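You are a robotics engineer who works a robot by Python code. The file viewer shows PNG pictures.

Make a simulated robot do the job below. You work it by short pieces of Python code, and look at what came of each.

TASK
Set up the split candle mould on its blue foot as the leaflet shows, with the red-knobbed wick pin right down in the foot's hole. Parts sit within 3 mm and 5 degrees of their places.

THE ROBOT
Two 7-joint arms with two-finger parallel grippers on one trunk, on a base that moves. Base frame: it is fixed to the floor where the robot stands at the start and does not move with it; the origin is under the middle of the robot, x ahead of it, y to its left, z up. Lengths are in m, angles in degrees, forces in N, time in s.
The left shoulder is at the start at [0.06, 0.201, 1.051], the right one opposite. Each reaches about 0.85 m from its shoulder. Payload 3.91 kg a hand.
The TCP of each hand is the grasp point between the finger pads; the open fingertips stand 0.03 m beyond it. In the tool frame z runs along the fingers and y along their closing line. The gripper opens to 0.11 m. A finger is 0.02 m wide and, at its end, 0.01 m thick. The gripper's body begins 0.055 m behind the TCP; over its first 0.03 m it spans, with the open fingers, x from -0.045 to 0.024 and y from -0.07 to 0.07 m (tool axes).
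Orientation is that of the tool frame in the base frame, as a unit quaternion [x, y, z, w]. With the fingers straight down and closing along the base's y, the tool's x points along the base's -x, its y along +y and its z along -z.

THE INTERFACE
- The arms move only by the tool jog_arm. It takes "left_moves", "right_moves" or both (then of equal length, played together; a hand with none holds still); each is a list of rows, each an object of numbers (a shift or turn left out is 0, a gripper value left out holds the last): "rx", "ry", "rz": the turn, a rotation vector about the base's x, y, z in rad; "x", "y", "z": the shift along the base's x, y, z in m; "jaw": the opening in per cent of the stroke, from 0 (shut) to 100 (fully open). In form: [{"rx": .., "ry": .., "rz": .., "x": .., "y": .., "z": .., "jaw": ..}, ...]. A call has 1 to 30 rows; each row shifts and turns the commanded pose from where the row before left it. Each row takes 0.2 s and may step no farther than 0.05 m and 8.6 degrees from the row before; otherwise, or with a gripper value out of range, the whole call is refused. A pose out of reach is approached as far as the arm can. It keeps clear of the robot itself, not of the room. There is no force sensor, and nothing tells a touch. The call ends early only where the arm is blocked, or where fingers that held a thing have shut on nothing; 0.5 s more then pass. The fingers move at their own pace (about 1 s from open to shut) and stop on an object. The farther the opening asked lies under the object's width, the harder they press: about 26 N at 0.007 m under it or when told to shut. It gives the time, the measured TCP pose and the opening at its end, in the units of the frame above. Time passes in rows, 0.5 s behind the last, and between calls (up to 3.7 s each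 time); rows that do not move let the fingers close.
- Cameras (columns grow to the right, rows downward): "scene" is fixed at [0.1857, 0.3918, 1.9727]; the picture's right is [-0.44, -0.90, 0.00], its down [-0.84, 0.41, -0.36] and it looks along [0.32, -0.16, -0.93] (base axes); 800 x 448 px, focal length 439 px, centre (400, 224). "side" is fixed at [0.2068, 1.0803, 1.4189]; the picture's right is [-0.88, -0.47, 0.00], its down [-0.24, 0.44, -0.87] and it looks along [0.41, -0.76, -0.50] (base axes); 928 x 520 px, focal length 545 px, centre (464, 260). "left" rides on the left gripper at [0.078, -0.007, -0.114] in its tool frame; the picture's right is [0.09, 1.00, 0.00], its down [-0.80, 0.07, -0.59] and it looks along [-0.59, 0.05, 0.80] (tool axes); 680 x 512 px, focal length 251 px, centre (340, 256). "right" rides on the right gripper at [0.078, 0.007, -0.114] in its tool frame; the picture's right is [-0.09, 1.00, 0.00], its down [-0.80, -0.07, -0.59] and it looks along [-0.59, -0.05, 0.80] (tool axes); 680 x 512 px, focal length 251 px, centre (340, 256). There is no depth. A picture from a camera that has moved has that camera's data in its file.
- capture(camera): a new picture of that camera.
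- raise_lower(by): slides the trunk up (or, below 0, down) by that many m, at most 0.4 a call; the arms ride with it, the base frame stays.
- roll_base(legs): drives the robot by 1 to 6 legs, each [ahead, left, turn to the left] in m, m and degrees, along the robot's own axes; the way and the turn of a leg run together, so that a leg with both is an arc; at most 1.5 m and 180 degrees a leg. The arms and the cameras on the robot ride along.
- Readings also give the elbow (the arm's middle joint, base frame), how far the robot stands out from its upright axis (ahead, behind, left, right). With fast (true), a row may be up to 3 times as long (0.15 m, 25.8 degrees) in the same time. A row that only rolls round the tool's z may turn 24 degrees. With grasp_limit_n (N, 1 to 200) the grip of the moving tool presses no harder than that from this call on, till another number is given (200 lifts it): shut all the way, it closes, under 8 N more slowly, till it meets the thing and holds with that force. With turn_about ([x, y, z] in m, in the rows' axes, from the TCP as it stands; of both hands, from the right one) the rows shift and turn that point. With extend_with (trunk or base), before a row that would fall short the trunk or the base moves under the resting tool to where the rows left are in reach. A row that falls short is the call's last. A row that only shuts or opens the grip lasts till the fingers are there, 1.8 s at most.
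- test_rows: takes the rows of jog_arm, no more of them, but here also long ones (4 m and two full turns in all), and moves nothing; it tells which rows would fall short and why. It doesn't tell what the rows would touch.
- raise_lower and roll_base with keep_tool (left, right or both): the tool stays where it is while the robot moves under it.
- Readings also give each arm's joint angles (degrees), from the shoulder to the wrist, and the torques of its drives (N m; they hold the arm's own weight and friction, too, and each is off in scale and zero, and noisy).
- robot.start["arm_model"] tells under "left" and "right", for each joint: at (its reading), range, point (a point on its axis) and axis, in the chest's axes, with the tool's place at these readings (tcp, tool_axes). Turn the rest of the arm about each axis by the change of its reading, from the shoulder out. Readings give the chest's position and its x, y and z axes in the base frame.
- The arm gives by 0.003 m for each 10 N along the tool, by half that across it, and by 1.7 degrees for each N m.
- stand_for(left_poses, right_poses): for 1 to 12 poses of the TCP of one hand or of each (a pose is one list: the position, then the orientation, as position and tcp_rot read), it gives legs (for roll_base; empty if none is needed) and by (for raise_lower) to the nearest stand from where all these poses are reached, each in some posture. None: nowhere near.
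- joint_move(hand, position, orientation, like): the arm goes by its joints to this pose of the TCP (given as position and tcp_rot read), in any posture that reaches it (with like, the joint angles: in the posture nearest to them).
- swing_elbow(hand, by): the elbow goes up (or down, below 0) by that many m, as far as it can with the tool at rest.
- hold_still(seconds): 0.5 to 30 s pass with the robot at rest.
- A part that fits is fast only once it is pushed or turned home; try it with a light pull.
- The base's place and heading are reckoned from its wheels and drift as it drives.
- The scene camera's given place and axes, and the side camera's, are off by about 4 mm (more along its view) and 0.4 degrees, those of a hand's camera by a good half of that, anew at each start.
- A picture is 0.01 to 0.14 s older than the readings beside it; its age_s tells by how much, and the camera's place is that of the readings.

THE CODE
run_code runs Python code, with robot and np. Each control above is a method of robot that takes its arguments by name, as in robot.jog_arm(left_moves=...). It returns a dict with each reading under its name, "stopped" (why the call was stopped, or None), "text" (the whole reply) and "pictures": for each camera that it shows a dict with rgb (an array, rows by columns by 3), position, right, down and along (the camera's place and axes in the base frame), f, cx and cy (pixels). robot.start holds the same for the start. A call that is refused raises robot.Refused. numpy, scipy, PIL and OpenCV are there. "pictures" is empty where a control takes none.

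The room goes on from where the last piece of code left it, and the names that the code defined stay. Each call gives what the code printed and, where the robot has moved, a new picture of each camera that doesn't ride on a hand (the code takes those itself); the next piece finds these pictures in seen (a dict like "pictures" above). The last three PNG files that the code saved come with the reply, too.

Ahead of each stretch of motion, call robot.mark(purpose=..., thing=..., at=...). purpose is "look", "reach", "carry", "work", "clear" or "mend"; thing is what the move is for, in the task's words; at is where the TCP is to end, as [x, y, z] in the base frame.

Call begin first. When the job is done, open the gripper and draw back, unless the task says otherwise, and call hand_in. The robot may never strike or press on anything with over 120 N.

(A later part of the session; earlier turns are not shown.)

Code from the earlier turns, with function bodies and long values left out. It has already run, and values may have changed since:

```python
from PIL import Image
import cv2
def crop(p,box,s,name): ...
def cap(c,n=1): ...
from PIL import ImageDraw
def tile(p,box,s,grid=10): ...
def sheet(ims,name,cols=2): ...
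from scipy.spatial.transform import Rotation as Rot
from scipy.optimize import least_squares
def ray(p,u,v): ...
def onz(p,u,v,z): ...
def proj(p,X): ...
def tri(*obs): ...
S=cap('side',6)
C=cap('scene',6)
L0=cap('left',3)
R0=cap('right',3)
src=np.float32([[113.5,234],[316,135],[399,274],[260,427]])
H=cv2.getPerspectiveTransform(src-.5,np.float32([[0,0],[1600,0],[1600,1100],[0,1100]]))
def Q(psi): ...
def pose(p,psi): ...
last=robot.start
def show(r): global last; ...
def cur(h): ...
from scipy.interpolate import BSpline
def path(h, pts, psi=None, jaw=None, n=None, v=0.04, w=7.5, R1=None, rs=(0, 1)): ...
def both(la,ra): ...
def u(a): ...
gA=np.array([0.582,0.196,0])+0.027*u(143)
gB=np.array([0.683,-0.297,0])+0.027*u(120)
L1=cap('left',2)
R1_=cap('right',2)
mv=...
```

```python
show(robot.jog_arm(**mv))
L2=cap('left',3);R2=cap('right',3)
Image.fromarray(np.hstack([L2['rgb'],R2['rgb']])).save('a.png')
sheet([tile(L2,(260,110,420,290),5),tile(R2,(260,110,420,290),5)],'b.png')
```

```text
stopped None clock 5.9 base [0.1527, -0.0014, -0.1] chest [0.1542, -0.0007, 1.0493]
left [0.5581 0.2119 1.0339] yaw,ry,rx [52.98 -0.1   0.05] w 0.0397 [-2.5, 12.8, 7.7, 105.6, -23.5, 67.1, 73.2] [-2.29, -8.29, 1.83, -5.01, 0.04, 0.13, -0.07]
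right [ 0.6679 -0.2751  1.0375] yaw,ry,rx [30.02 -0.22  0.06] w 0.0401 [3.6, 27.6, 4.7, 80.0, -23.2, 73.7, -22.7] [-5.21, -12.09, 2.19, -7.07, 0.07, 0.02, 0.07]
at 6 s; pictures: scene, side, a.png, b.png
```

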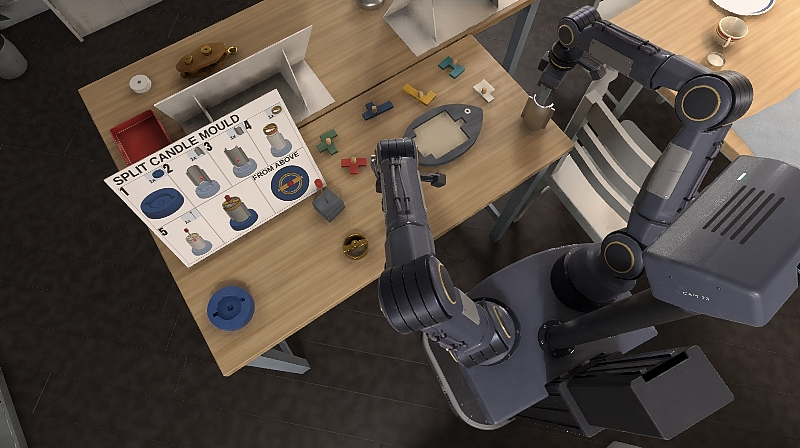

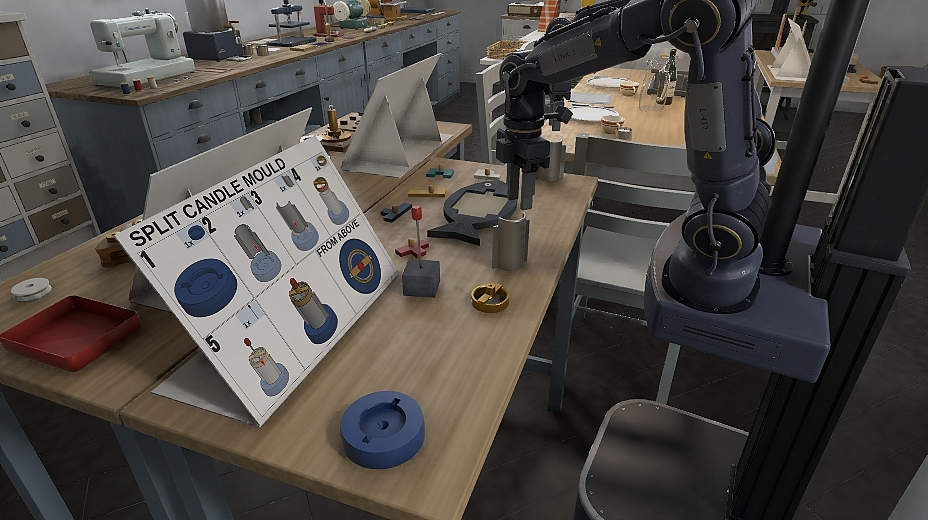

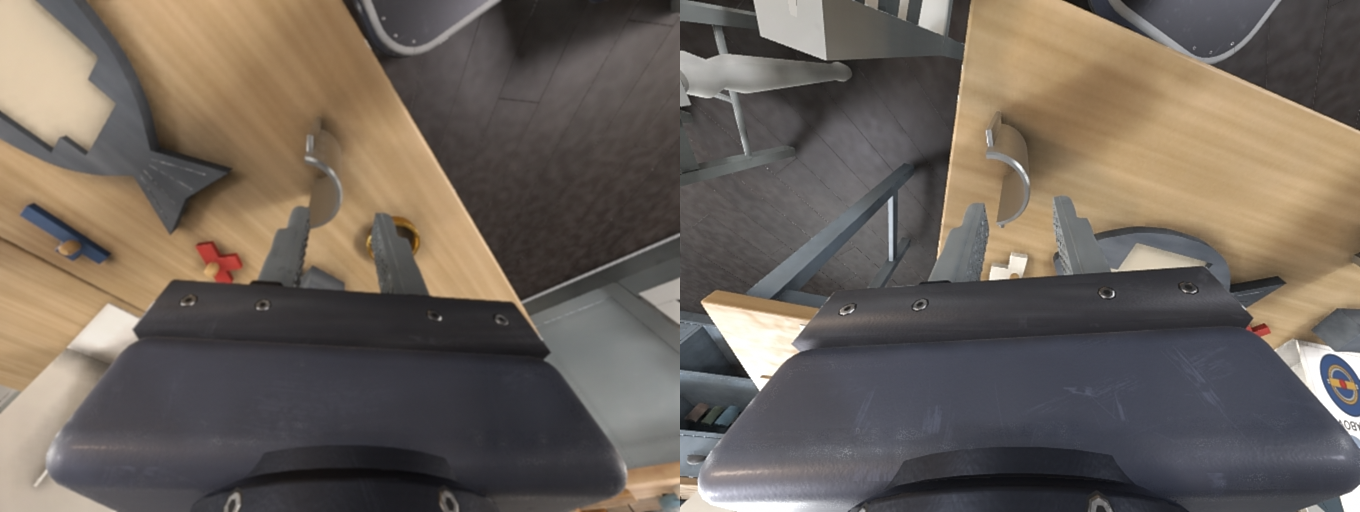

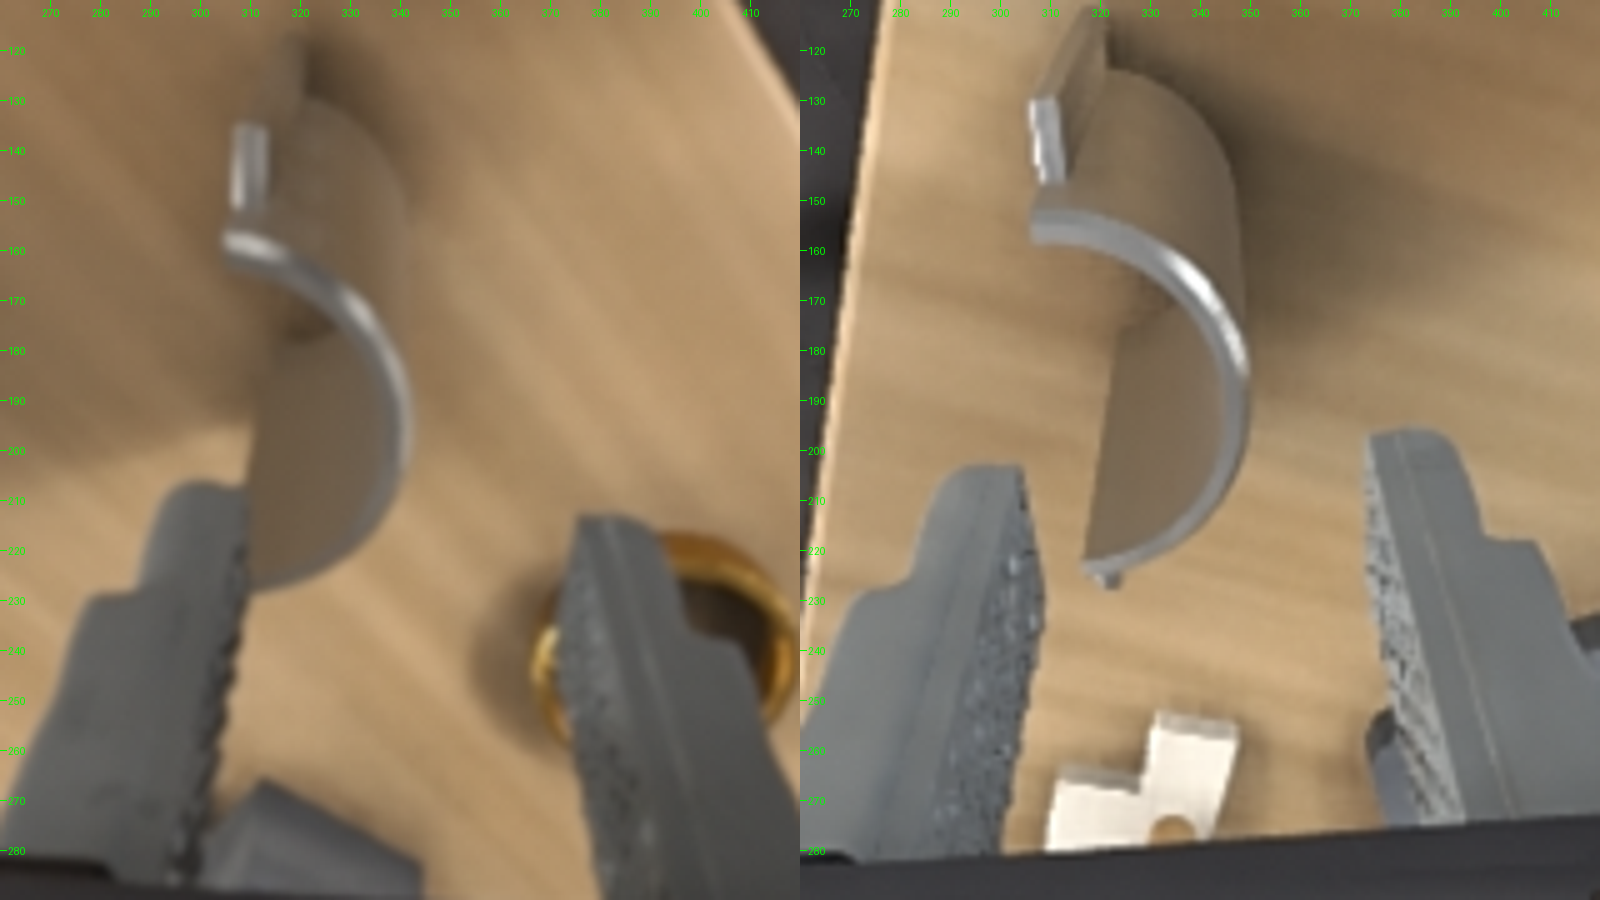

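```python
def totool(p,h,r=None):
    r=r or last
    t=np.array(r[h+'_position']);Rm=Rot.from_quat(r[h+'_tcp_rot']).as_matrix()
    q=dict(p); q['position']=Rm.T@(p['position']-t)
    for k in('right','down','along'): q[k]=Rm.T@p[k]
    return q
r2=last
Lt=totool(L2,'left');Rt=totool(R2,'right')
print({k:v for k,v in Lt.items() if k!='rgb'});print({k:v for k,v in Rt.items() if k!='rgb'})
for uv in [(304,203.3),(373.3,196.8),(309,229),(373.5,223)]: print('R',onz(Rt,*uv,0.03))
for uv in [(309,207.5),(375.7,213),(371.5,238)]: print('L',onz(Lt,*uv,0.03))
def ortho(p,c,z,half=0.06,px=700,psi=0,lines=()):
    # top view: up = +x (turned by psi), left = +y
    g=(np.arange(px)+.5-px/2)/px*2*half
    U,V=np.meshgrid(g,g)
    ex,ey=u(psi),u(psi+90)
    X=np.array([c[0],c[1],z])-V[...,None]*ex-U[...,None]*ey
    m=proj(p,X).astype(np.float32)-.5
    im=Image.fromarray(cv2.remap(p['rgb'],m[...,0],m[...,1],cv2.INTER_CUBIC))
    d=ImageDraw.Draw(im)
    k=int(half*100)
    for i in range(-k,k+1):
        for j in range(-k,k+1):
            x=px/2+i*.01/half*px/2;y=px/2+j*.01/half*px/2; s=6 if i==j==0 else 2
            d.line([(x-s,y),(x+s,y)],fill=(0,255,0));d.line([(x,y-s),(x,y+s)],fill=(0,255,0))
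    return im
sheet([ortho(L2,last['left_position'],0.966,psi=53),ortho(R2,last['right_position'],0.966,psi=30),ortho(L2,last['left_position'],0.856,psi=53),ortho(R2,last['right_position'],0.856,psi=30)],'a.png')
```

```text
{'position': array([ 0.0768, -0.0067, -0.1145]), 'right': array([ 0.0872,  0.9962, -0.0027]), 'down': array([-0.8009,  0.0684, -0.5948]), 'along': array([-0.5924,  0.0542,  0.8039]), 'f': 251.3, 'cx': 340.0, 'cy': 256.0, 'age_s': 0.086}
{'position': array([ 0.0787,  0.0076, -0.1132]), 'right': array([-0.0872,  0.9962,  0.0002]), 'down': array([-0.8015, -0.0699, -0.5938]), 'along': array([-0.5916, -0.0519,  0.8046]), 'f': 251.3, 'cx': 340.0, 'cy': 256.0, 'age_s': 0.076}
R [ 0.0154 -0.0201  0.03  ]
R [0.0159 0.0223 0.03  ]
R [-0.0029 -0.02    0.03  ]
R [-0.0021  0.0222  0.03  ]
L [ 0.0063 -0.0196  0.03  ]
L [0.0061 0.0226 0.03  ]
L [-0.0127  0.023   0.03  ]
at 6 s; pictures: a.png
```

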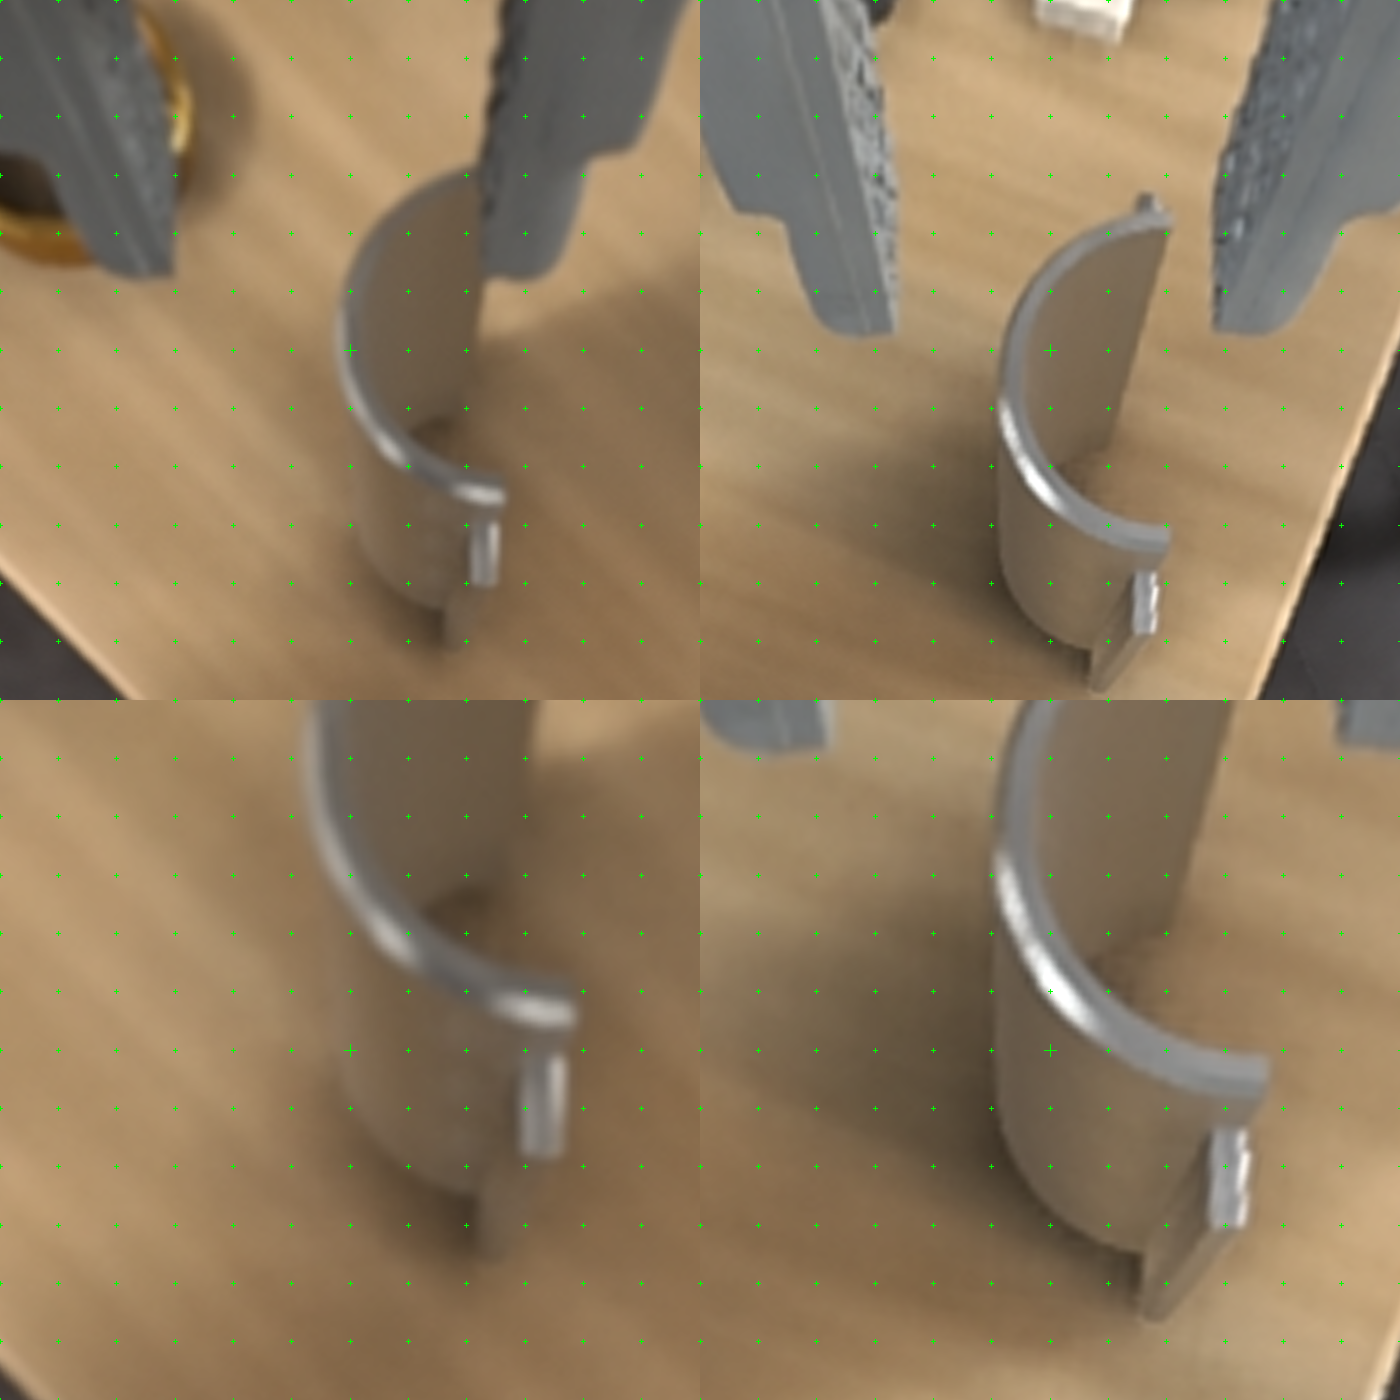

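```python
r=robot.capture(camera='left'); print(r.keys()); print(r['text'])
sheet([tile(L1,(205,190,275,260),10),tile(L1,(405,205,475,275),10),tile(R1_,(205,195,275,265),10),tile(R1_,(415,180,485,250),10)],'a.png')
sheet([tile(L2,(270,195,340,265),10),tile(L2,(355,200,425,270),10),tile(R2,(265,190,335,260),10),tile(R2,(355,185,425,255),10)],'b.png')
sheet([tile(L2,(120,265,360,365),6),tile(L2,(340,280,580,380),6),tile(R2,(100,265,340,365),6),tile(R2,(360,255,600,355),6)],'c.png',cols=1)
```

```text
dict_keys(['stopped', 'text', 'taken', 'pictures'])
taken
at 6 s; pictures: a.png, b.png
```

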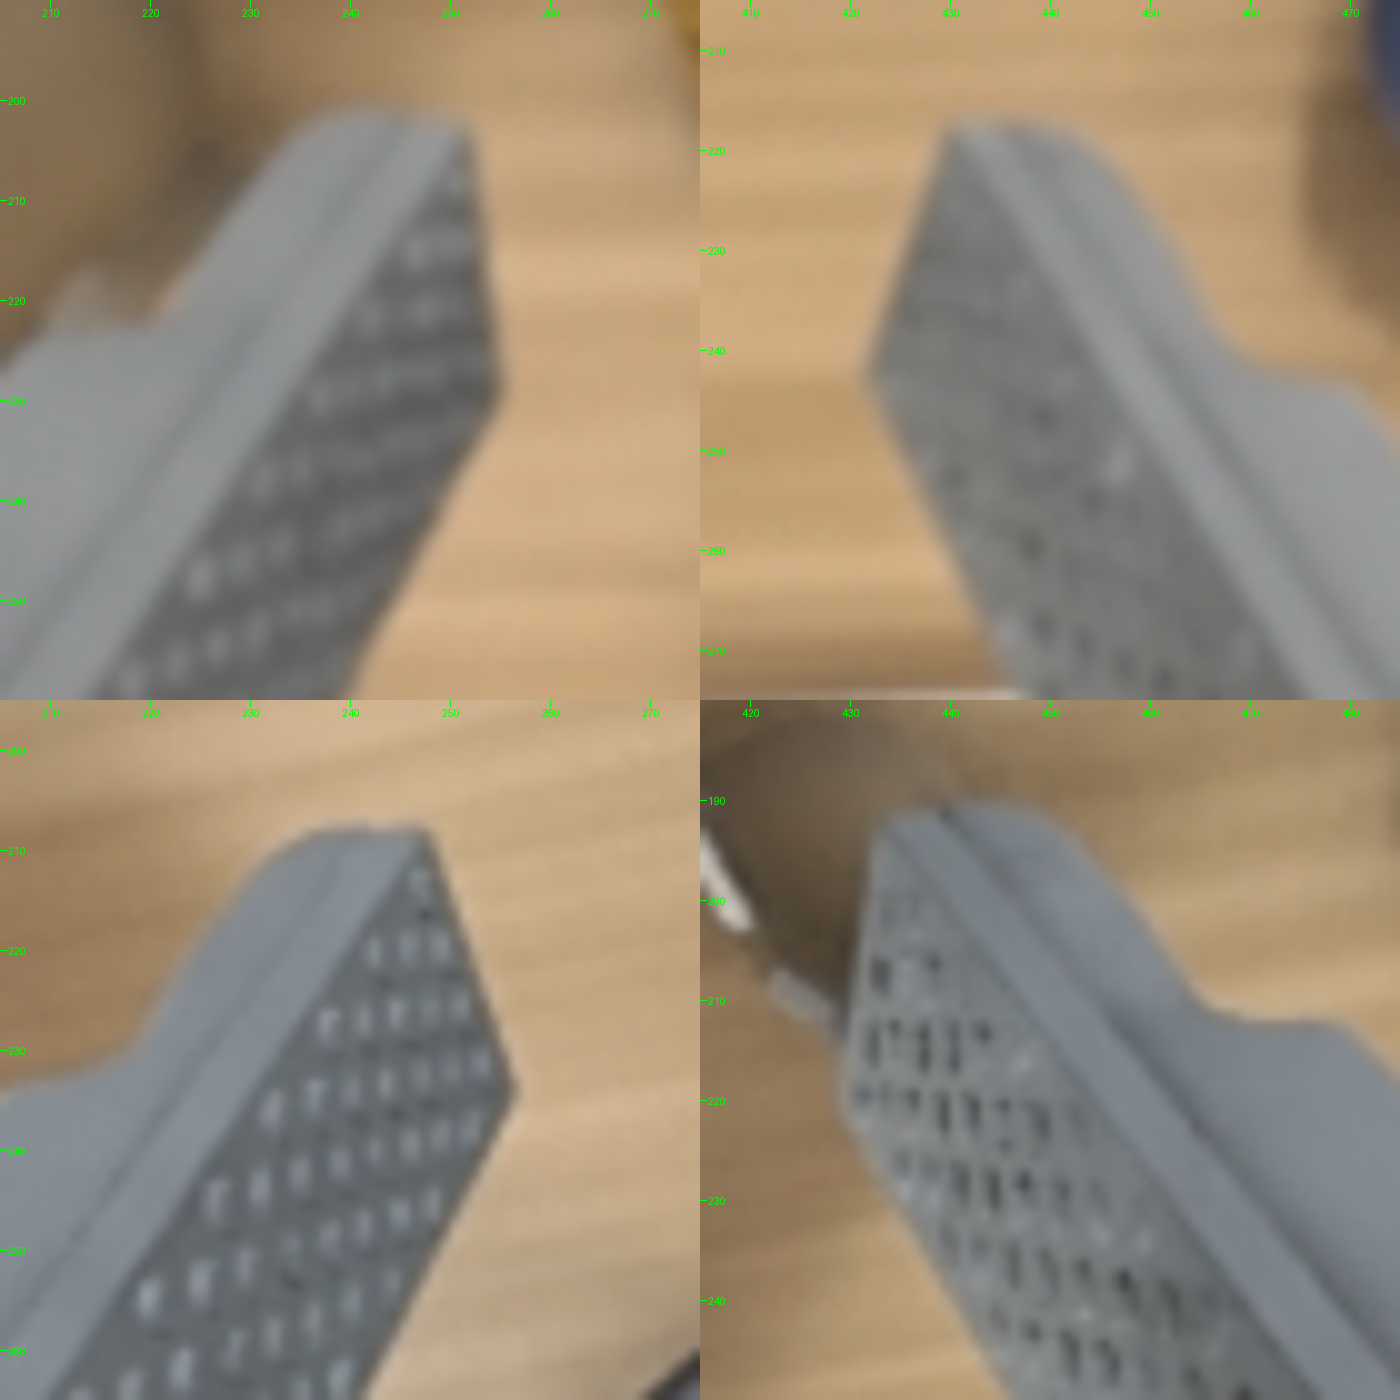

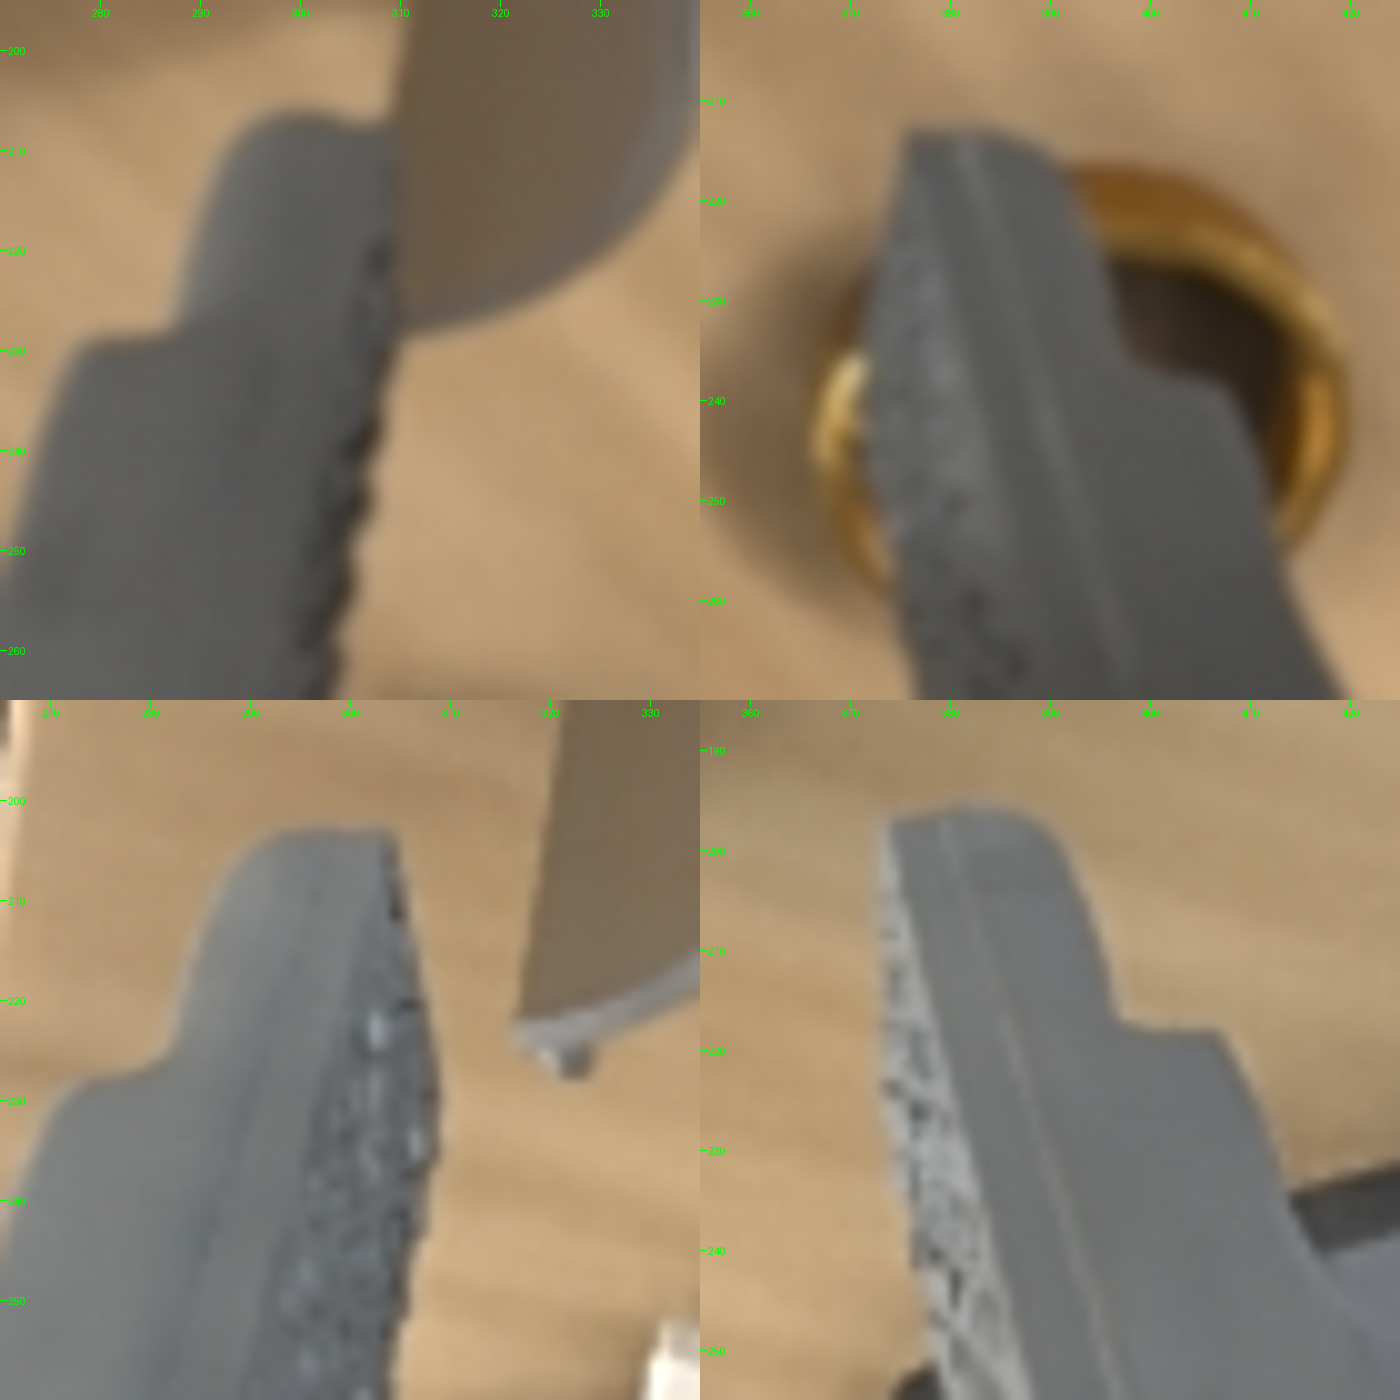

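View /workdir/runs/start0/c.png

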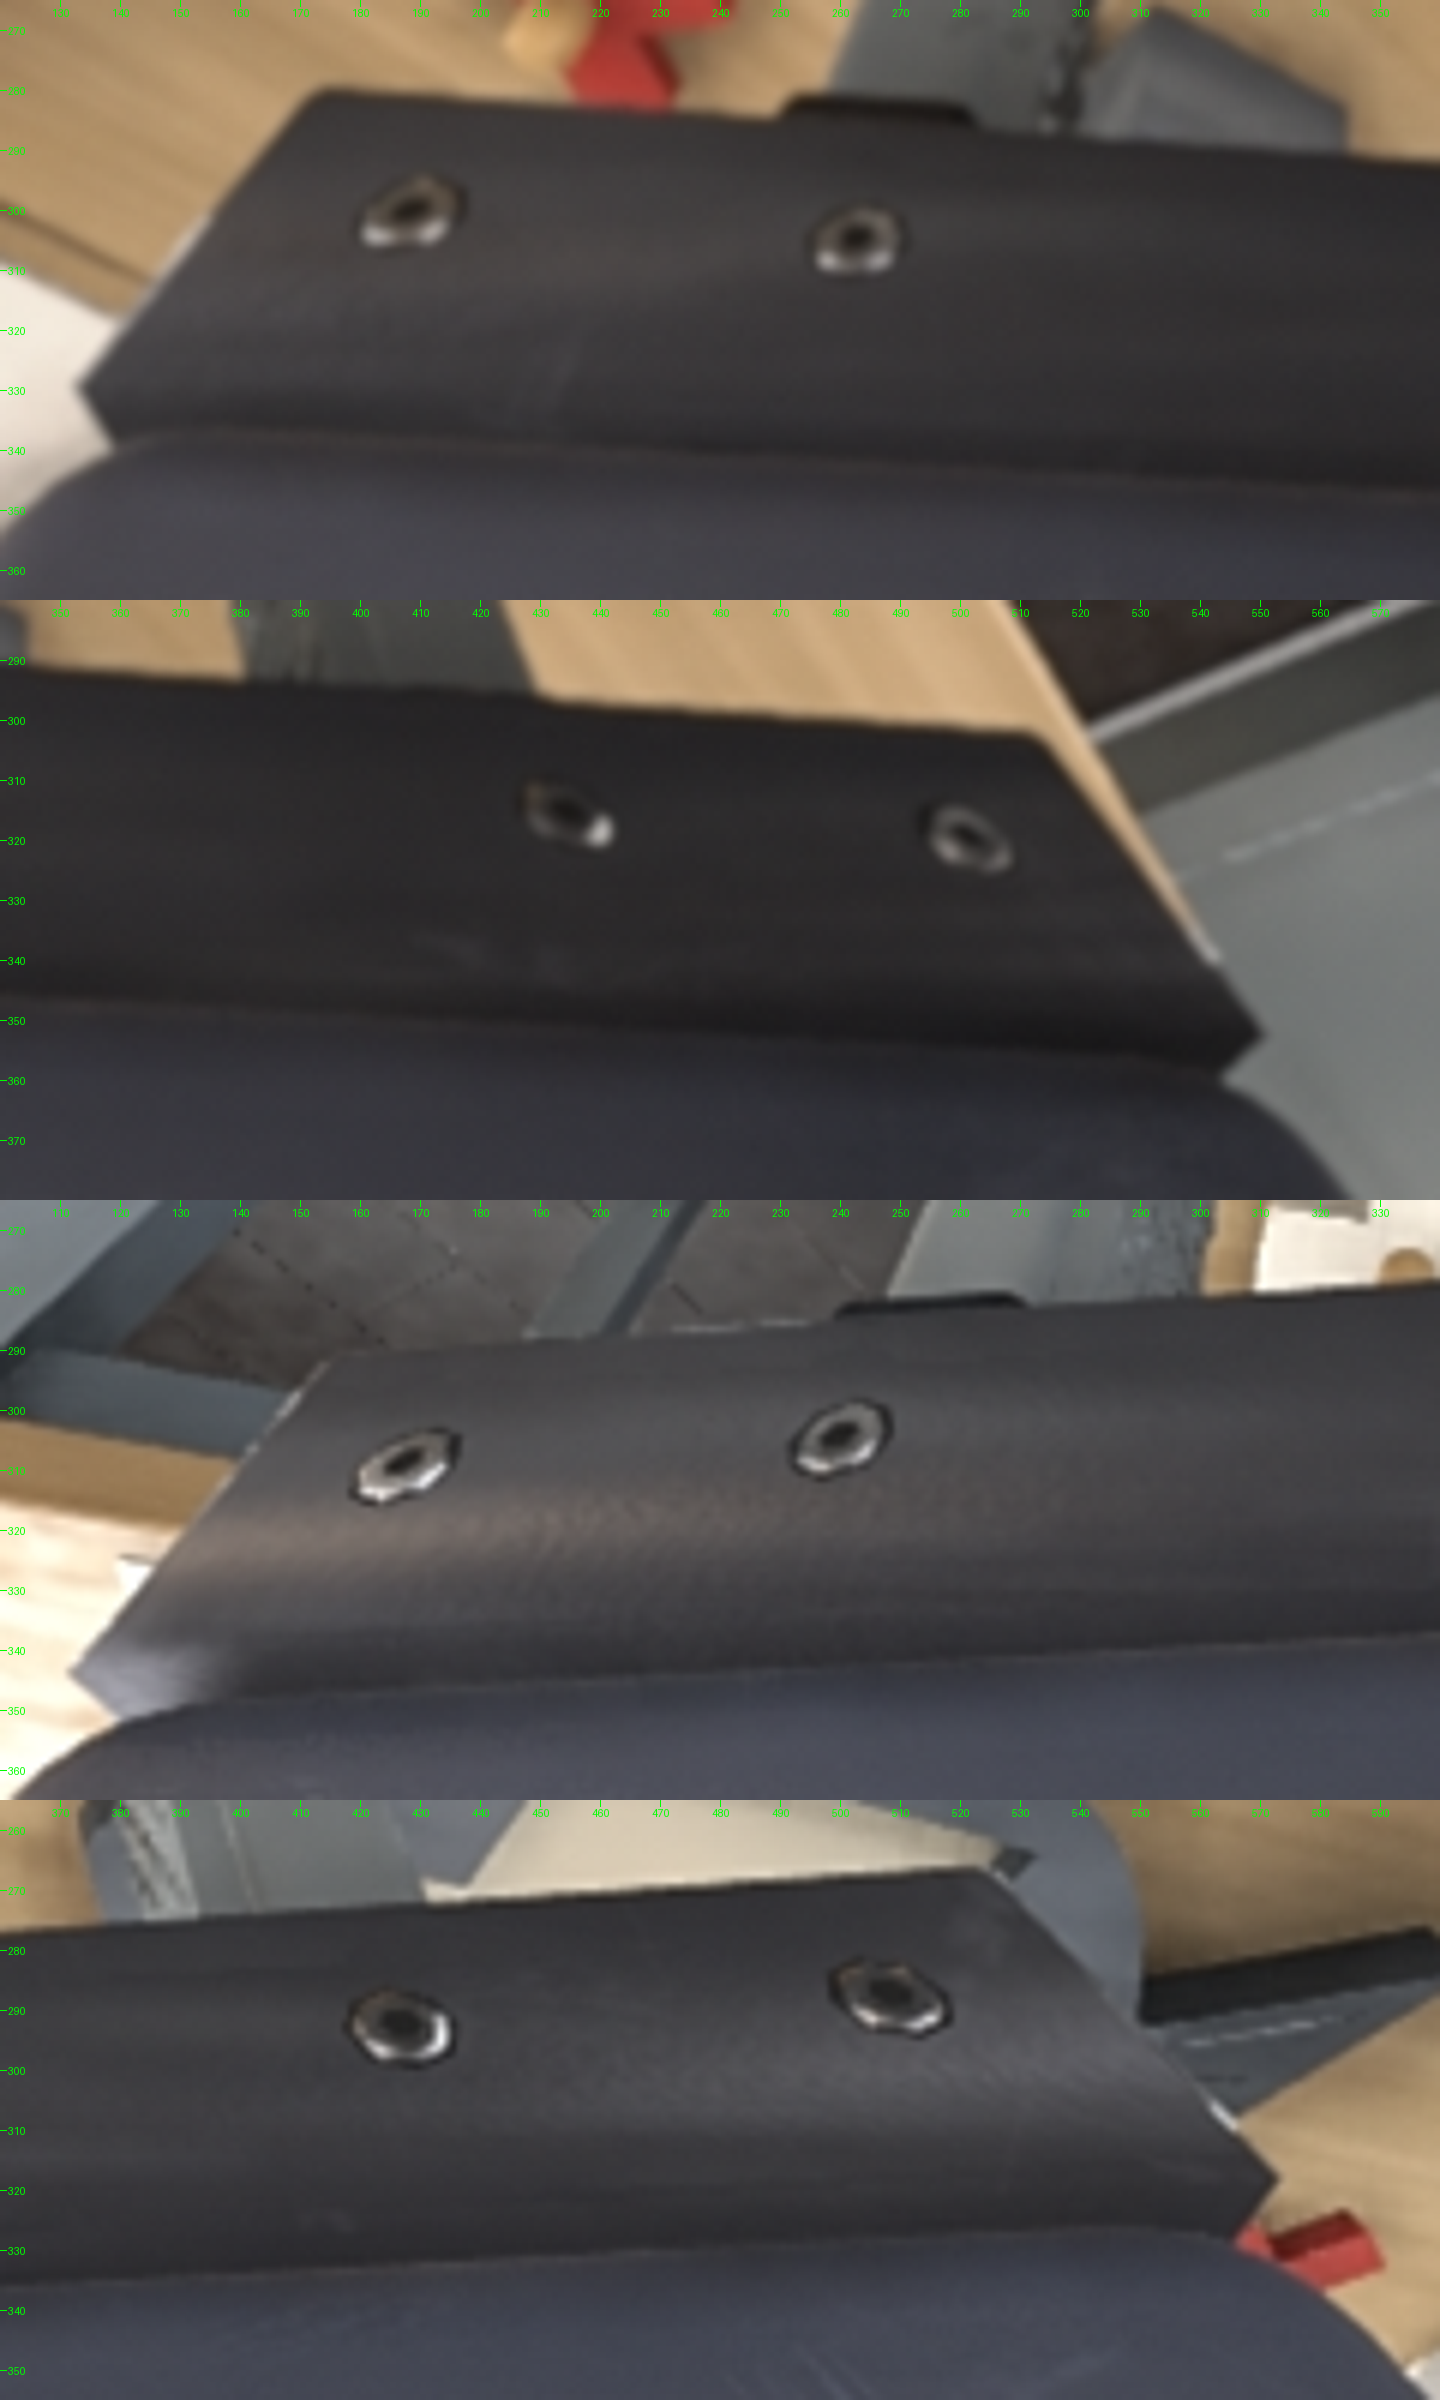

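```python
def nominal(h):
    s=1 if h=='left' else -1
    Rz=Rot.from_euler('z',-5*s,degrees=True).as_matrix()
    a=np.arctan2(0.5942,0.8043)
    M=Rz@np.array([[0,1,0],[-np.cos(a),0,-np.sin(a)],[-np.sin(a),0,np.cos(a)]]).T
    return np.array([0.0777,-0.0068*s,-0.1142]),M
def mk(pos,M,f=251.3,cx=340.,cy=256.,rgb=None):
    return dict(position=np.array(pos),right=M[:,0],down=M[:,1],along=M[:,2],f=f,cx=cx,cy=cy,rgb=rgb)
def toolcam(h,d):
    p,M=nominal(h); return mk(p+d[:3],Rot.from_rotvec(d[3:6]).as_matrix()@M)
fing={'left':[(.11,1,-1,252,202.2),(.11,-1,-1,255.5,229),(.11,1,1,429.5,217),(.11,-1,1,421.3,242),(.0397,1,-1,309.3,207.3),(.0397,1,1,375.3,212.7),(.0397,-1,1,370.7,238)],
'right':[(.11,1,-1,248,207.5),(.11,-1,-1,256.8,234.2),(.11,1,1,432.7,191.7),(.11,-1,1,428.6,220),(.04,1,-1,304.5,203),(.04,-1,-1,309.2,230),(.04,1,1,372.6,197),(.04,-1,1,373,224.5)]}
body={'left':[[(188.2,300),(501.3,319.3)],[(262.8,304.6),(434.3,315.2)],[(173,279.3),(513,302)],[(132,329.3),(551,352.3)]],
'right':[[(167.5,308.8),(508.3,287.3)],[(240.2,304.3),(426.8,292.4)],[(155,290.8),(524,265.6)],[(111,343.6),(573.5,318)]]}
def gres(x):
    d={'left':x[:6],'right':x[6:12]}; a,zt,e=x[12:15]; B=x[15:27].reshape(4,3)
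    out=[]
    for h in d:
        c=toolcam(h,d[h])
        for w,sx,sy,uu,vv in fing[h]: out+=list((proj(c,[sx*a,sy*(w/2+e),zt])-[uu,vv])/0.4)
        for b,pair in zip(B,body[h]):
            for s,uv in zip((-1,1),pair): out+=list((proj(c,b*[1,s,1])-uv)/0.4)
        out+=list(d[h][:3]/0.003)+list(d[h][3:]/np.radians(0.3))
    out+=[(a-.01)/.001,(zt-.03)/.001,e/.001]
    return np.array(out)
x0=np.r_[np.zeros(12),.01,.03,0,np.array([[.024,.045,-.06],[.024,.025,-.06],[.024,.05,-.055],[.024,.05,-.07]]).ravel()]
sol=least_squares(gres,x0,x_scale=.001); gx=sol.x
sd=np.sqrt(np.diag(np.linalg.inv(sol.jac.T@sol.jac)))
print(sol.cost*2,len(sol.fun));print(gx[:3],np.degrees(gx[3:6]),gx[6:9],np.degrees(gx[9:12]),gx[12:]);print(sd[:15]);print(sol.fun.round(1))
CAL={'left':gx[:6],'right':gx[6:12]}
def tcp_from(p,h):
    pn,Mn=nominal(h); M=np.stack([p['right'],p['down'],p['along']],1)
    Rm=Rot.from_matrix(M@Mn.T).as_matrix(); return p['position']-Rm@pn,Rm
def fix(p,h,d=None):
    t,Rm=tcp_from(p,h); c=toolcam(h,CAL[h] if d is None else d)
    return mk(t+Rm@c['position'],Rm@np.stack([c['right'],c['down'],c['along']],1),rgb=p['rgb'])
def eul(Rm): return (Rot.from_matrix(Rm)*Q(0).inv()).as_euler('zyx',degrees=True)
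for n,p,h in [('L0',L0,'left'),('L1',L1,'left'),('L2',L2,'left'),('Lnow',cap('left'),'left'),('R0',R0,'right'),('R1',R1_,'right'),('R2',R2,'right'),('Rnow',cap('right'),'right')]:
    t,Rm=tcp_from(p,h); print(n,t,eul(Rm))
```

```text
18.367835740279027 77
[ 0.0014 -0.0014  0.    ] [-0.0486  0.0979 -0.2601] [-0.0055  0.      0.0025] [ 0.0577 -0.1606  0.2043] [ 0.0095  0.0297  0.0008  0.0228  0.0464 -0.0639  0.0228  0.0254 -0.064   0.0233  0.0543 -0.0565  0.0224  0.0553 -0.0743]
[0.0006 0.0004 0.001  0.0018 0.0036 0.002  0.0006 0.0004 0.001  0.0016 0.0036 0.0017 0.0001 0.0009 0.0002]
[ 0.7  0.2  0.2  0.   0.1  0.4 -0.3 -0.2  0.8 -0.5 -0.3 -0.3 -1.  -0.1  0.3  0.  -0.6  0.1  0.1  0.1 -0.5  0.  -0.1  0.3  0.5 -0.4 -0.2 -0.   0.4
 -0.   0.5 -0.5  0.  -0.2  0.3 -0.9 -0.5  0.3 -0.2 -0.7 -0.3  0.5  0.4  0.9 -0.8 -0.5  0.2 -0.6  1.  -0.1  0.9  0.5 -0.3  0.1  0.4 -0.3 -0.3 -0.1
  0.1 -0.   0.3 -0.2 -0.2  0.3  0.2  0.6 -0.4 -0.5 -1.8  0.   0.8  0.2 -0.5  0.7 -0.5 -0.3  0.8]
L0 [0.3276 0.4036 1.1374] [-0.0535 -0.0382 -0.0631]
L1 [0.4806 0.4043 1.1369] [ 0.1213  0.0936 -0.2126]
L2 [0.5583 0.2129 1.0343] [52.9804  0.0103  0.174 ]
Lnow [0.5583 0.2129 1.0343] [52.9804  0.0103  0.174 ]
R0 [0.3043 0.0544 1.1758] [ 0.05    0.0173 -0.0383]
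R1 [0.4563 0.0539 1.1745] [-0.0924  0.2099 -0.1865]
R2 [ 0.6666 -0.2749  1.0365] [30.0187 -0.2023  0.0359]
Rnow [ 0.6666 -0.2749  1.0365] [30.0187 -0.2023  0.0359]
at 6 s; pictures: none, as the robot has not moved
```

```python
def tc(p,h):
    c=toolcam(h,CAL[h]); c['rgb']=p['rgb']; return c
def wcam(p,h,r=None):
    # world camera, from the mean of TCP reading and the picture's pose
    r=r or last
    t1,M1=tcp_from(p,h); t=(t1+np.array(r[h+'_position']))/2
    Rm=Rot.from_quat([Rot.from_matrix(M1).as_quat(),r[h+'_tcp_rot']]).mean().as_matrix()
    c=toolcam(h,CAL[h]); q=mk(t+Rm@c['position'],Rm@np.stack([c['right'],c['down'],c['along']],1),rgb=p['rgb'])
    q['t']=t;q['R']=Rm; return q
def arc(r,z,a0=0,a1=360,n=60):
    a=np.radians(np.linspace(a0,a1,n)); return np.stack([r*np.cos(a),r*np.sin(a),np.full(n,z)],1)
def seg(a,b,n=12): return np.linspace(a,b,n)
G=dict(Ro=.029,Ri=.026,H=.11,F=.040,t=.003,Hf=.094,y0=0.)
def shell(g=G):
    # flanges along x, bulge to +y, base at z=0
    Ro,Ri,H,F,t,Hf,y0=[g[k] for k in('Ro','Ri','H','F','t','Hf','y0')]
    m=dict(to=arc(Ro,H,0,180),ti=arc(Ri,H,0,180),bo=arc(Ro,0,0,180),bi=arc(Ri,0,0,180))
    for s,n in((-1,'n'),(1,'f')):
        m['end'+n]=seg([s*Ri,y0,H],[s*Ro,y0,H]); m['vi'+n]=seg([s*Ri,y0,0],[s*Ri,y0,H])
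        m['ft0'+n]=seg([s*Ro,y0,Hf],[s*F,y0,Hf]);m['ft1'+n]=seg([s*Ro,t,Hf],[s*F,t,Hf]);m['fte'+n]=seg([s*F,y0,Hf],[s*F,t,Hf])
        m['fv0'+n]=seg([s*F,y0,0],[s*F,y0,Hf]);m['fv1'+n]=seg([s*F,t,0],[s*F,t,Hf]);m['fbe'+n]=seg([s*F,y0,0],[s*F,t,0]);m['fb1'+n]=seg([s*Ro,t,0],[s*F,t,0])
    return m
def place(m,p,yaw,tilt=(0,0)):
    Rm=(Rot.from_euler('z',yaw,degrees=True)*Rot.from_rotvec(np.radians([tilt[0],tilt[1],0]))).as_matrix()
    return {k:v@Rm.T+np.array(p) for k,v in m.items()}
def over(p,ms,box,s,cols=((255,0,0),(0,255,255),(255,255,0),(255,0,255))):
    im=tile(p,box,s);d=ImageDraw.Draw(im)
    for m,col in zip(ms,cols):
        for v in m.values():
            q=(proj(p,v)-box[:2])*s; d.line([tuple(a) for a in q],fill=col)
    return im
def pdist(p,curve,uv):
    q=proj(p,curve); a=q[:-1];e=q[1:]-a; uv=np.array(uv)
    t=np.clip(((uv-a)*e).sum(1)/(e*e).sum(1),0,1); D=np.linalg.norm(a+e*t[:,None]-uv,axis=1); i=D.argmin()
    return (e[i,0]*(uv-a[i])[1]-e[i,1]*(uv-a[i])[0])/np.linalg.norm(e[i])
Lw2=wcam(L2,'left');Rw2=wcam(R2,'right')
sheet([tile(L2,(290,110,355,235),11),tile(R2,(295,105,360,230),11)],'a.png')
```

```text
at 6 s; pictures: a.png
```

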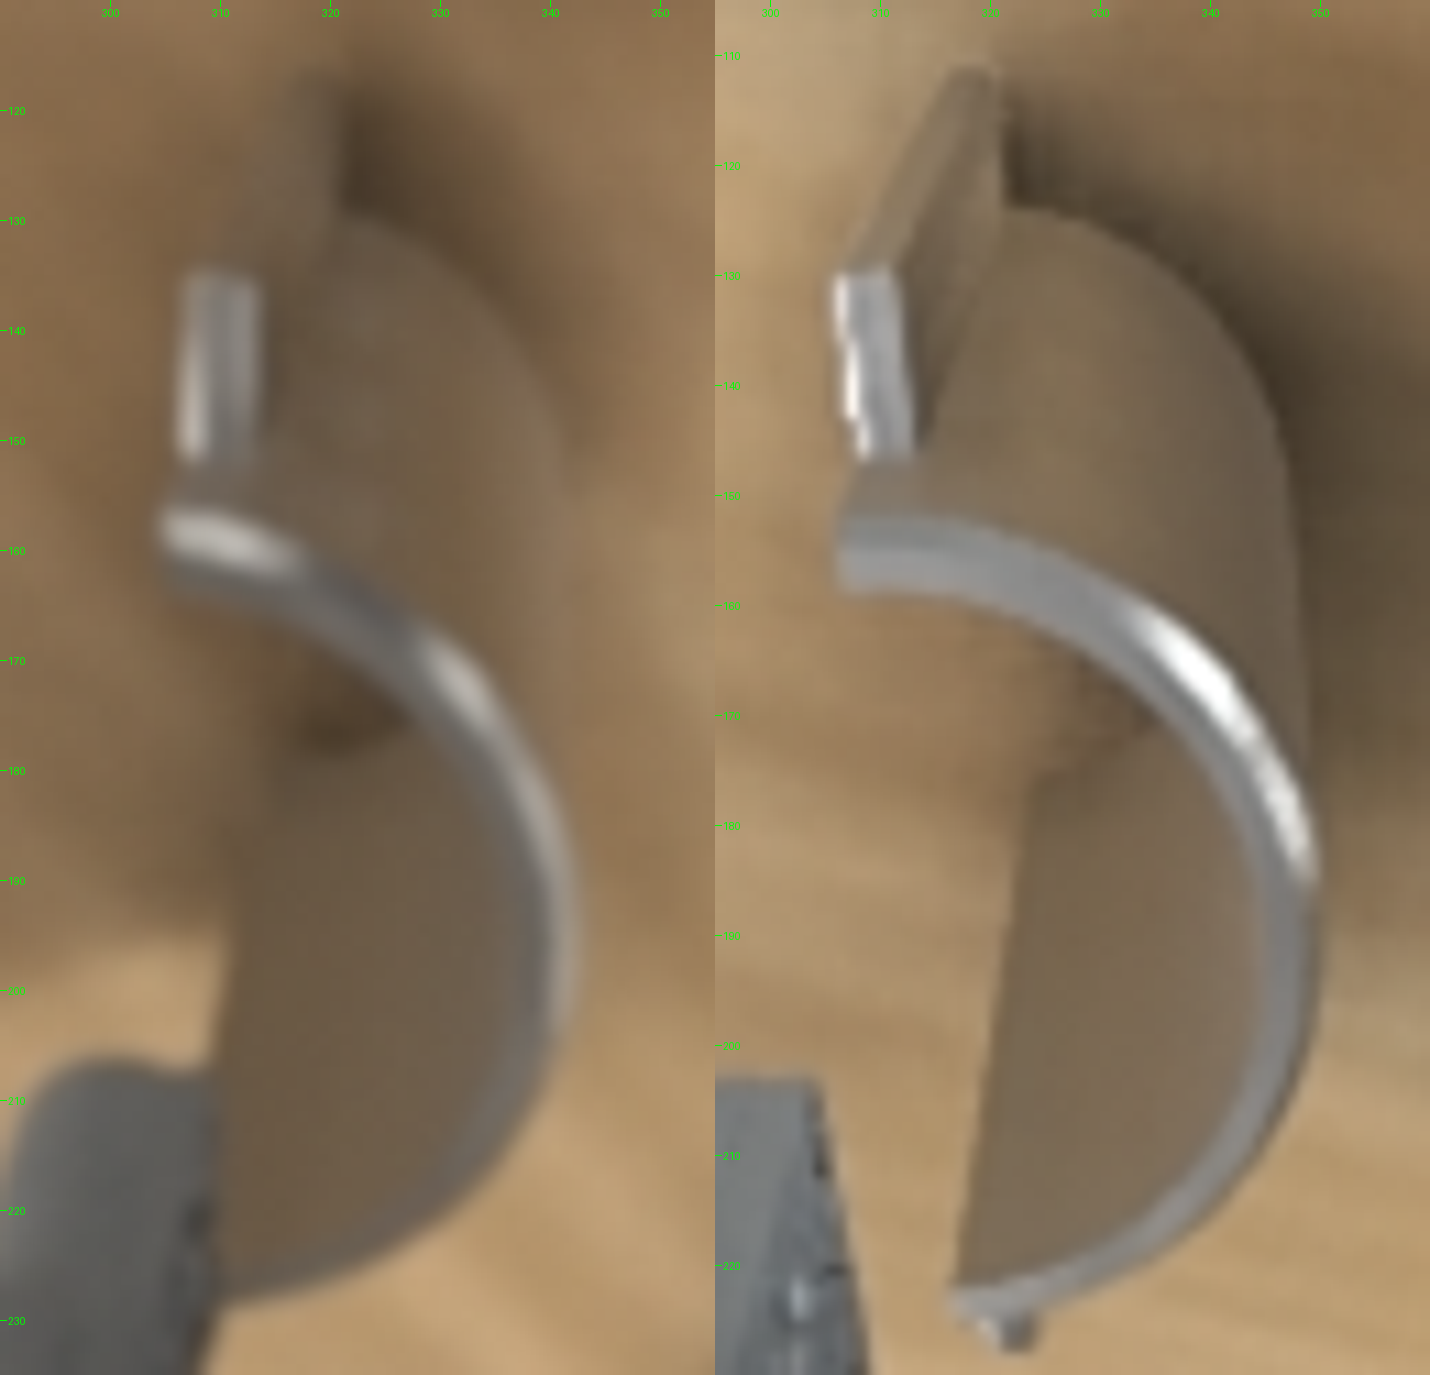

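```python
def picks(d,org,s,off=(0,0)): return [(k,((a-off[0])/s+org[0],(b-off[1])/s+org[1])) for k,v in d.items() for a,b in v]
pR=picks(dict(ti=[(850,593),(950,595),(1050,635),(1150,700),(1230,810),(1262,950),(1245,1080),(1180,1195),(1080,1255),(970,1287)],
 toc=[(860,515),(960,517),(1060,552),(1170,610),(1270,735),(1322,900),(1310,1080),(1240,1195),(1150,1268)],
 bo=[(1020,207),(1100,228),(1180,275),(1240,345),(1280,430)],vif=[(953,1280),(985,1090),(1030,800)],endn=[(836,560)],
 ft0n=[(835,280),(855,455)],ft1n=[(897,275),(913,450)],ften=[(865,268)],ftef=[(1015,1352)],ft1f=[(1036,1335)],fben=[(975,65)],fb1n=[(1002,100),(1003,195)],fv0n=[(890,165)]),(295,105),11,(715,0))
pL=picks(dict(ti=[(180,592),(280,618),(380,690),(460,780),(515,920),(500,1070),(430,1190),(330,1265)],
 toc=[(190,507),(300,545),(400,610),(490,690),(560,820),(582,950),(555,1090),(480,1200),(380,1270)],
 bo=[(350,213),(430,250),(500,320),(550,410)],vif=[(210,1055),(230,940)],endn=[(158,540)],ft0n=[(183,290),(177,450)],ft1n=[(262,295),(256,450)],ften=[(222,270)],fben=[(315,75)],fb1n=[(340,120),(338,200)]),(290,110),11)
def shell2(g):
    m=shell(g); m['toc']=arc(g['Ro'],g['H']-.0015,0,180); del m['to']; return m
keys=['Ro','Ri','H','F','t','Hf','y0']
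def f(x):
    g=dict(zip(keys,x[8:]));m=shell2(g)
    a=place(m,x[:3],x[3]);b=place(m,x[4:7],x[7])
    return np.r_[[pdist(Lw2,a[k],uv)/.5 for k,uv in pL],[pdist(Rw2,b[k],uv)/.5 for k,uv in pR],(x[2]-.857)/.003,(x[6]-x[2])/.001,(g['H']-.109)/.003]
s=least_squares(f,np.r_[.575,.193,.857,53,.68,-.297,.857,30,[G[k] for k in keys]],x_scale='jac')
x=s.x;print(x,2*s.cost,len(s.fun));print(np.sqrt(np.diag(np.linalg.inv(s.jac.T@s.jac))))
G=dict(zip(keys,x[8:]));xA=x[:4];xB=x[4:8]
sheet([over(Lw2,[place(shell2(G),xA[:3],xA[3])],(290,110,355,235),8),over(Rw2,[place(shell2(G),xB[:3],xB[3])],(295,105,360,230),8)],'a.png')
print(Lw2['t'],Rw2['t'])
```

```text
[ 0.5815  0.1962  0.8574 53.0316  0.6793 -0.2932  0.8573 29.5008  0.0299  0.0255  0.1097  0.0409  0.0046  0.0929  0.0002] 40.855606237922984 74
[0.0007 0.0006 0.0028 0.3334 0.0009 0.0002 0.0029 0.2465 0.0004 0.0003 0.0012 0.0005 0.0003 0.0013 0.0002]
[0.5582 0.2124 1.0341] [ 0.6672 -0.275   1.037 ]
at 6 s; pictures: a.png
```

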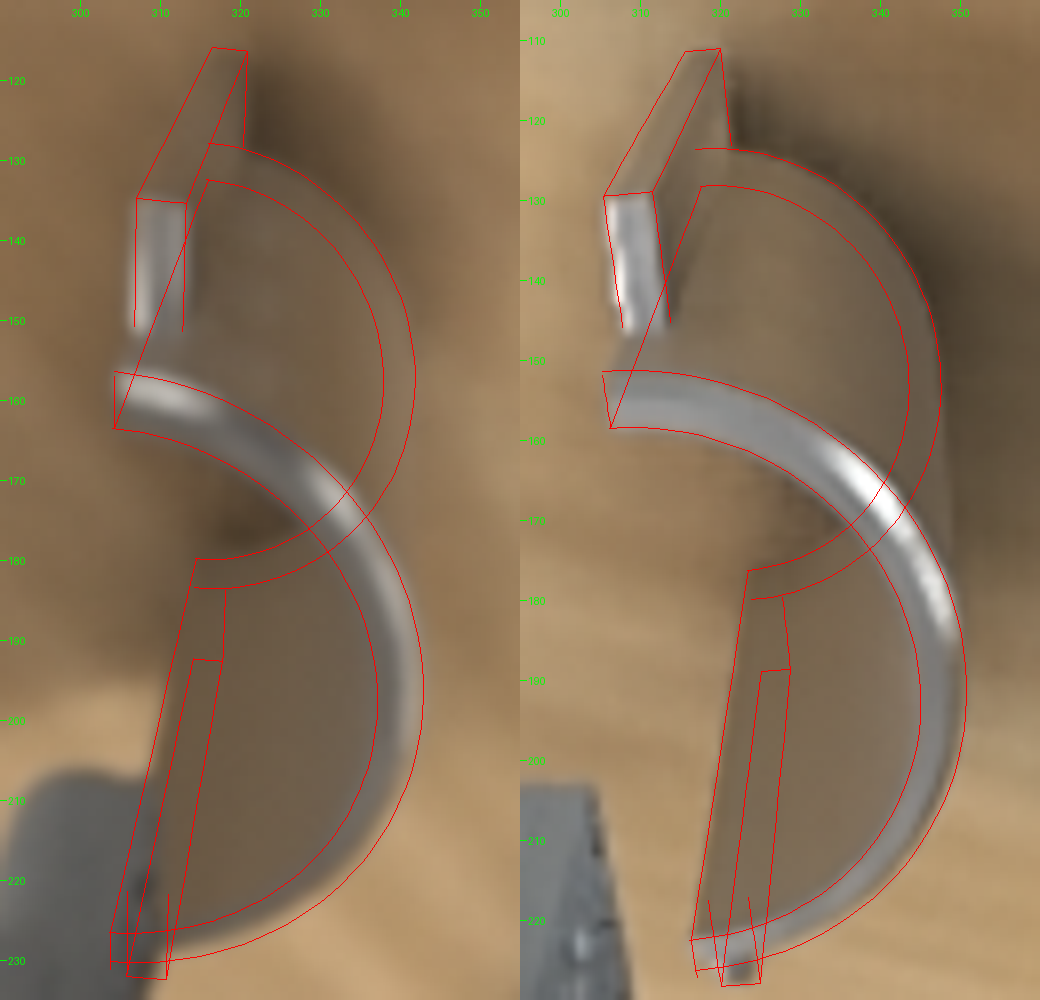

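```python
EST={}
def cur(h):
    if h in EST and EST[h][0]==last['clock']: return EST[h][1].copy(),Rot.from_matrix(EST[h][2])
    return np.array(last[h+'_position']),Rot.from_quat(last[h+'_tcp_rot'])
def look(h,n=3):
    p=cap(h,n); q=wcam(p,h); q['raw']=p; q['r']=last; EST[h]=(last['clock'],q['t'],q['R']); return q
look('left',1);look('right',1)
gA=xA[:3]+.0267*u(xA[3]+90);gB=xB[:3]+.0267*u(xB[3]+90);gA[2]=gB[2]=0.962
print(gA,gB)
robot.mark(purpose='reach',thing='the two mould halves',at=gB.tolist())
mv=both(dict(pts=[gA+[0,0,.04],gA],psi=xA[3],jaw=20,v=.02),dict(pts=[gB+[0,0,.04],gB],psi=xB[3],jaw=20,v=.02))
show(robot.jog_arm(**mv))
L3=look('left');R3=look('right');print(L3['t'],R3['t'])
sheet([over(L3,[place(shell2(G),xA[:3],xA[3])],(255,120,395,300),5.5),over(R3,[place(shell2(G),xB[:3],xB[3])],(255,115,395,295),5.5)],'a.png')
```

```text
[0.5602 0.2123 0.962 ] [ 0.6661 -0.27    0.962 ]
stopped None clock 7.3 base [0.1527, -0.0014, -0.1] chest [0.1544, -0.0006, 1.0493]
left [0.5592 0.2105 0.9625] yaw,ry,rx [52.98 -0.05  0.15] w 0.0216 [-1.0, 19.4, 5.1, 111.6, -27.1, 54.3, 75.7] [-2.94, -8.77, 1.68, -3.98, -0.03, 0.01, 0.02]
right [ 0.6672 -0.269   0.9618] yaw,ry,rx [29.55  0.14  0.08] w 0.0219 [5.1, 32.6, 3.2, 86.4, -24.7, 62.4, -20.2] [-5.46, -13.46, 2.06, -6.25, 0.08, 0.07, 0.06]
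[0.56   0.2111 0.9628] [ 0.6672 -0.2687  0.9619]
at 7 s; pictures: scene, side, a.png
```

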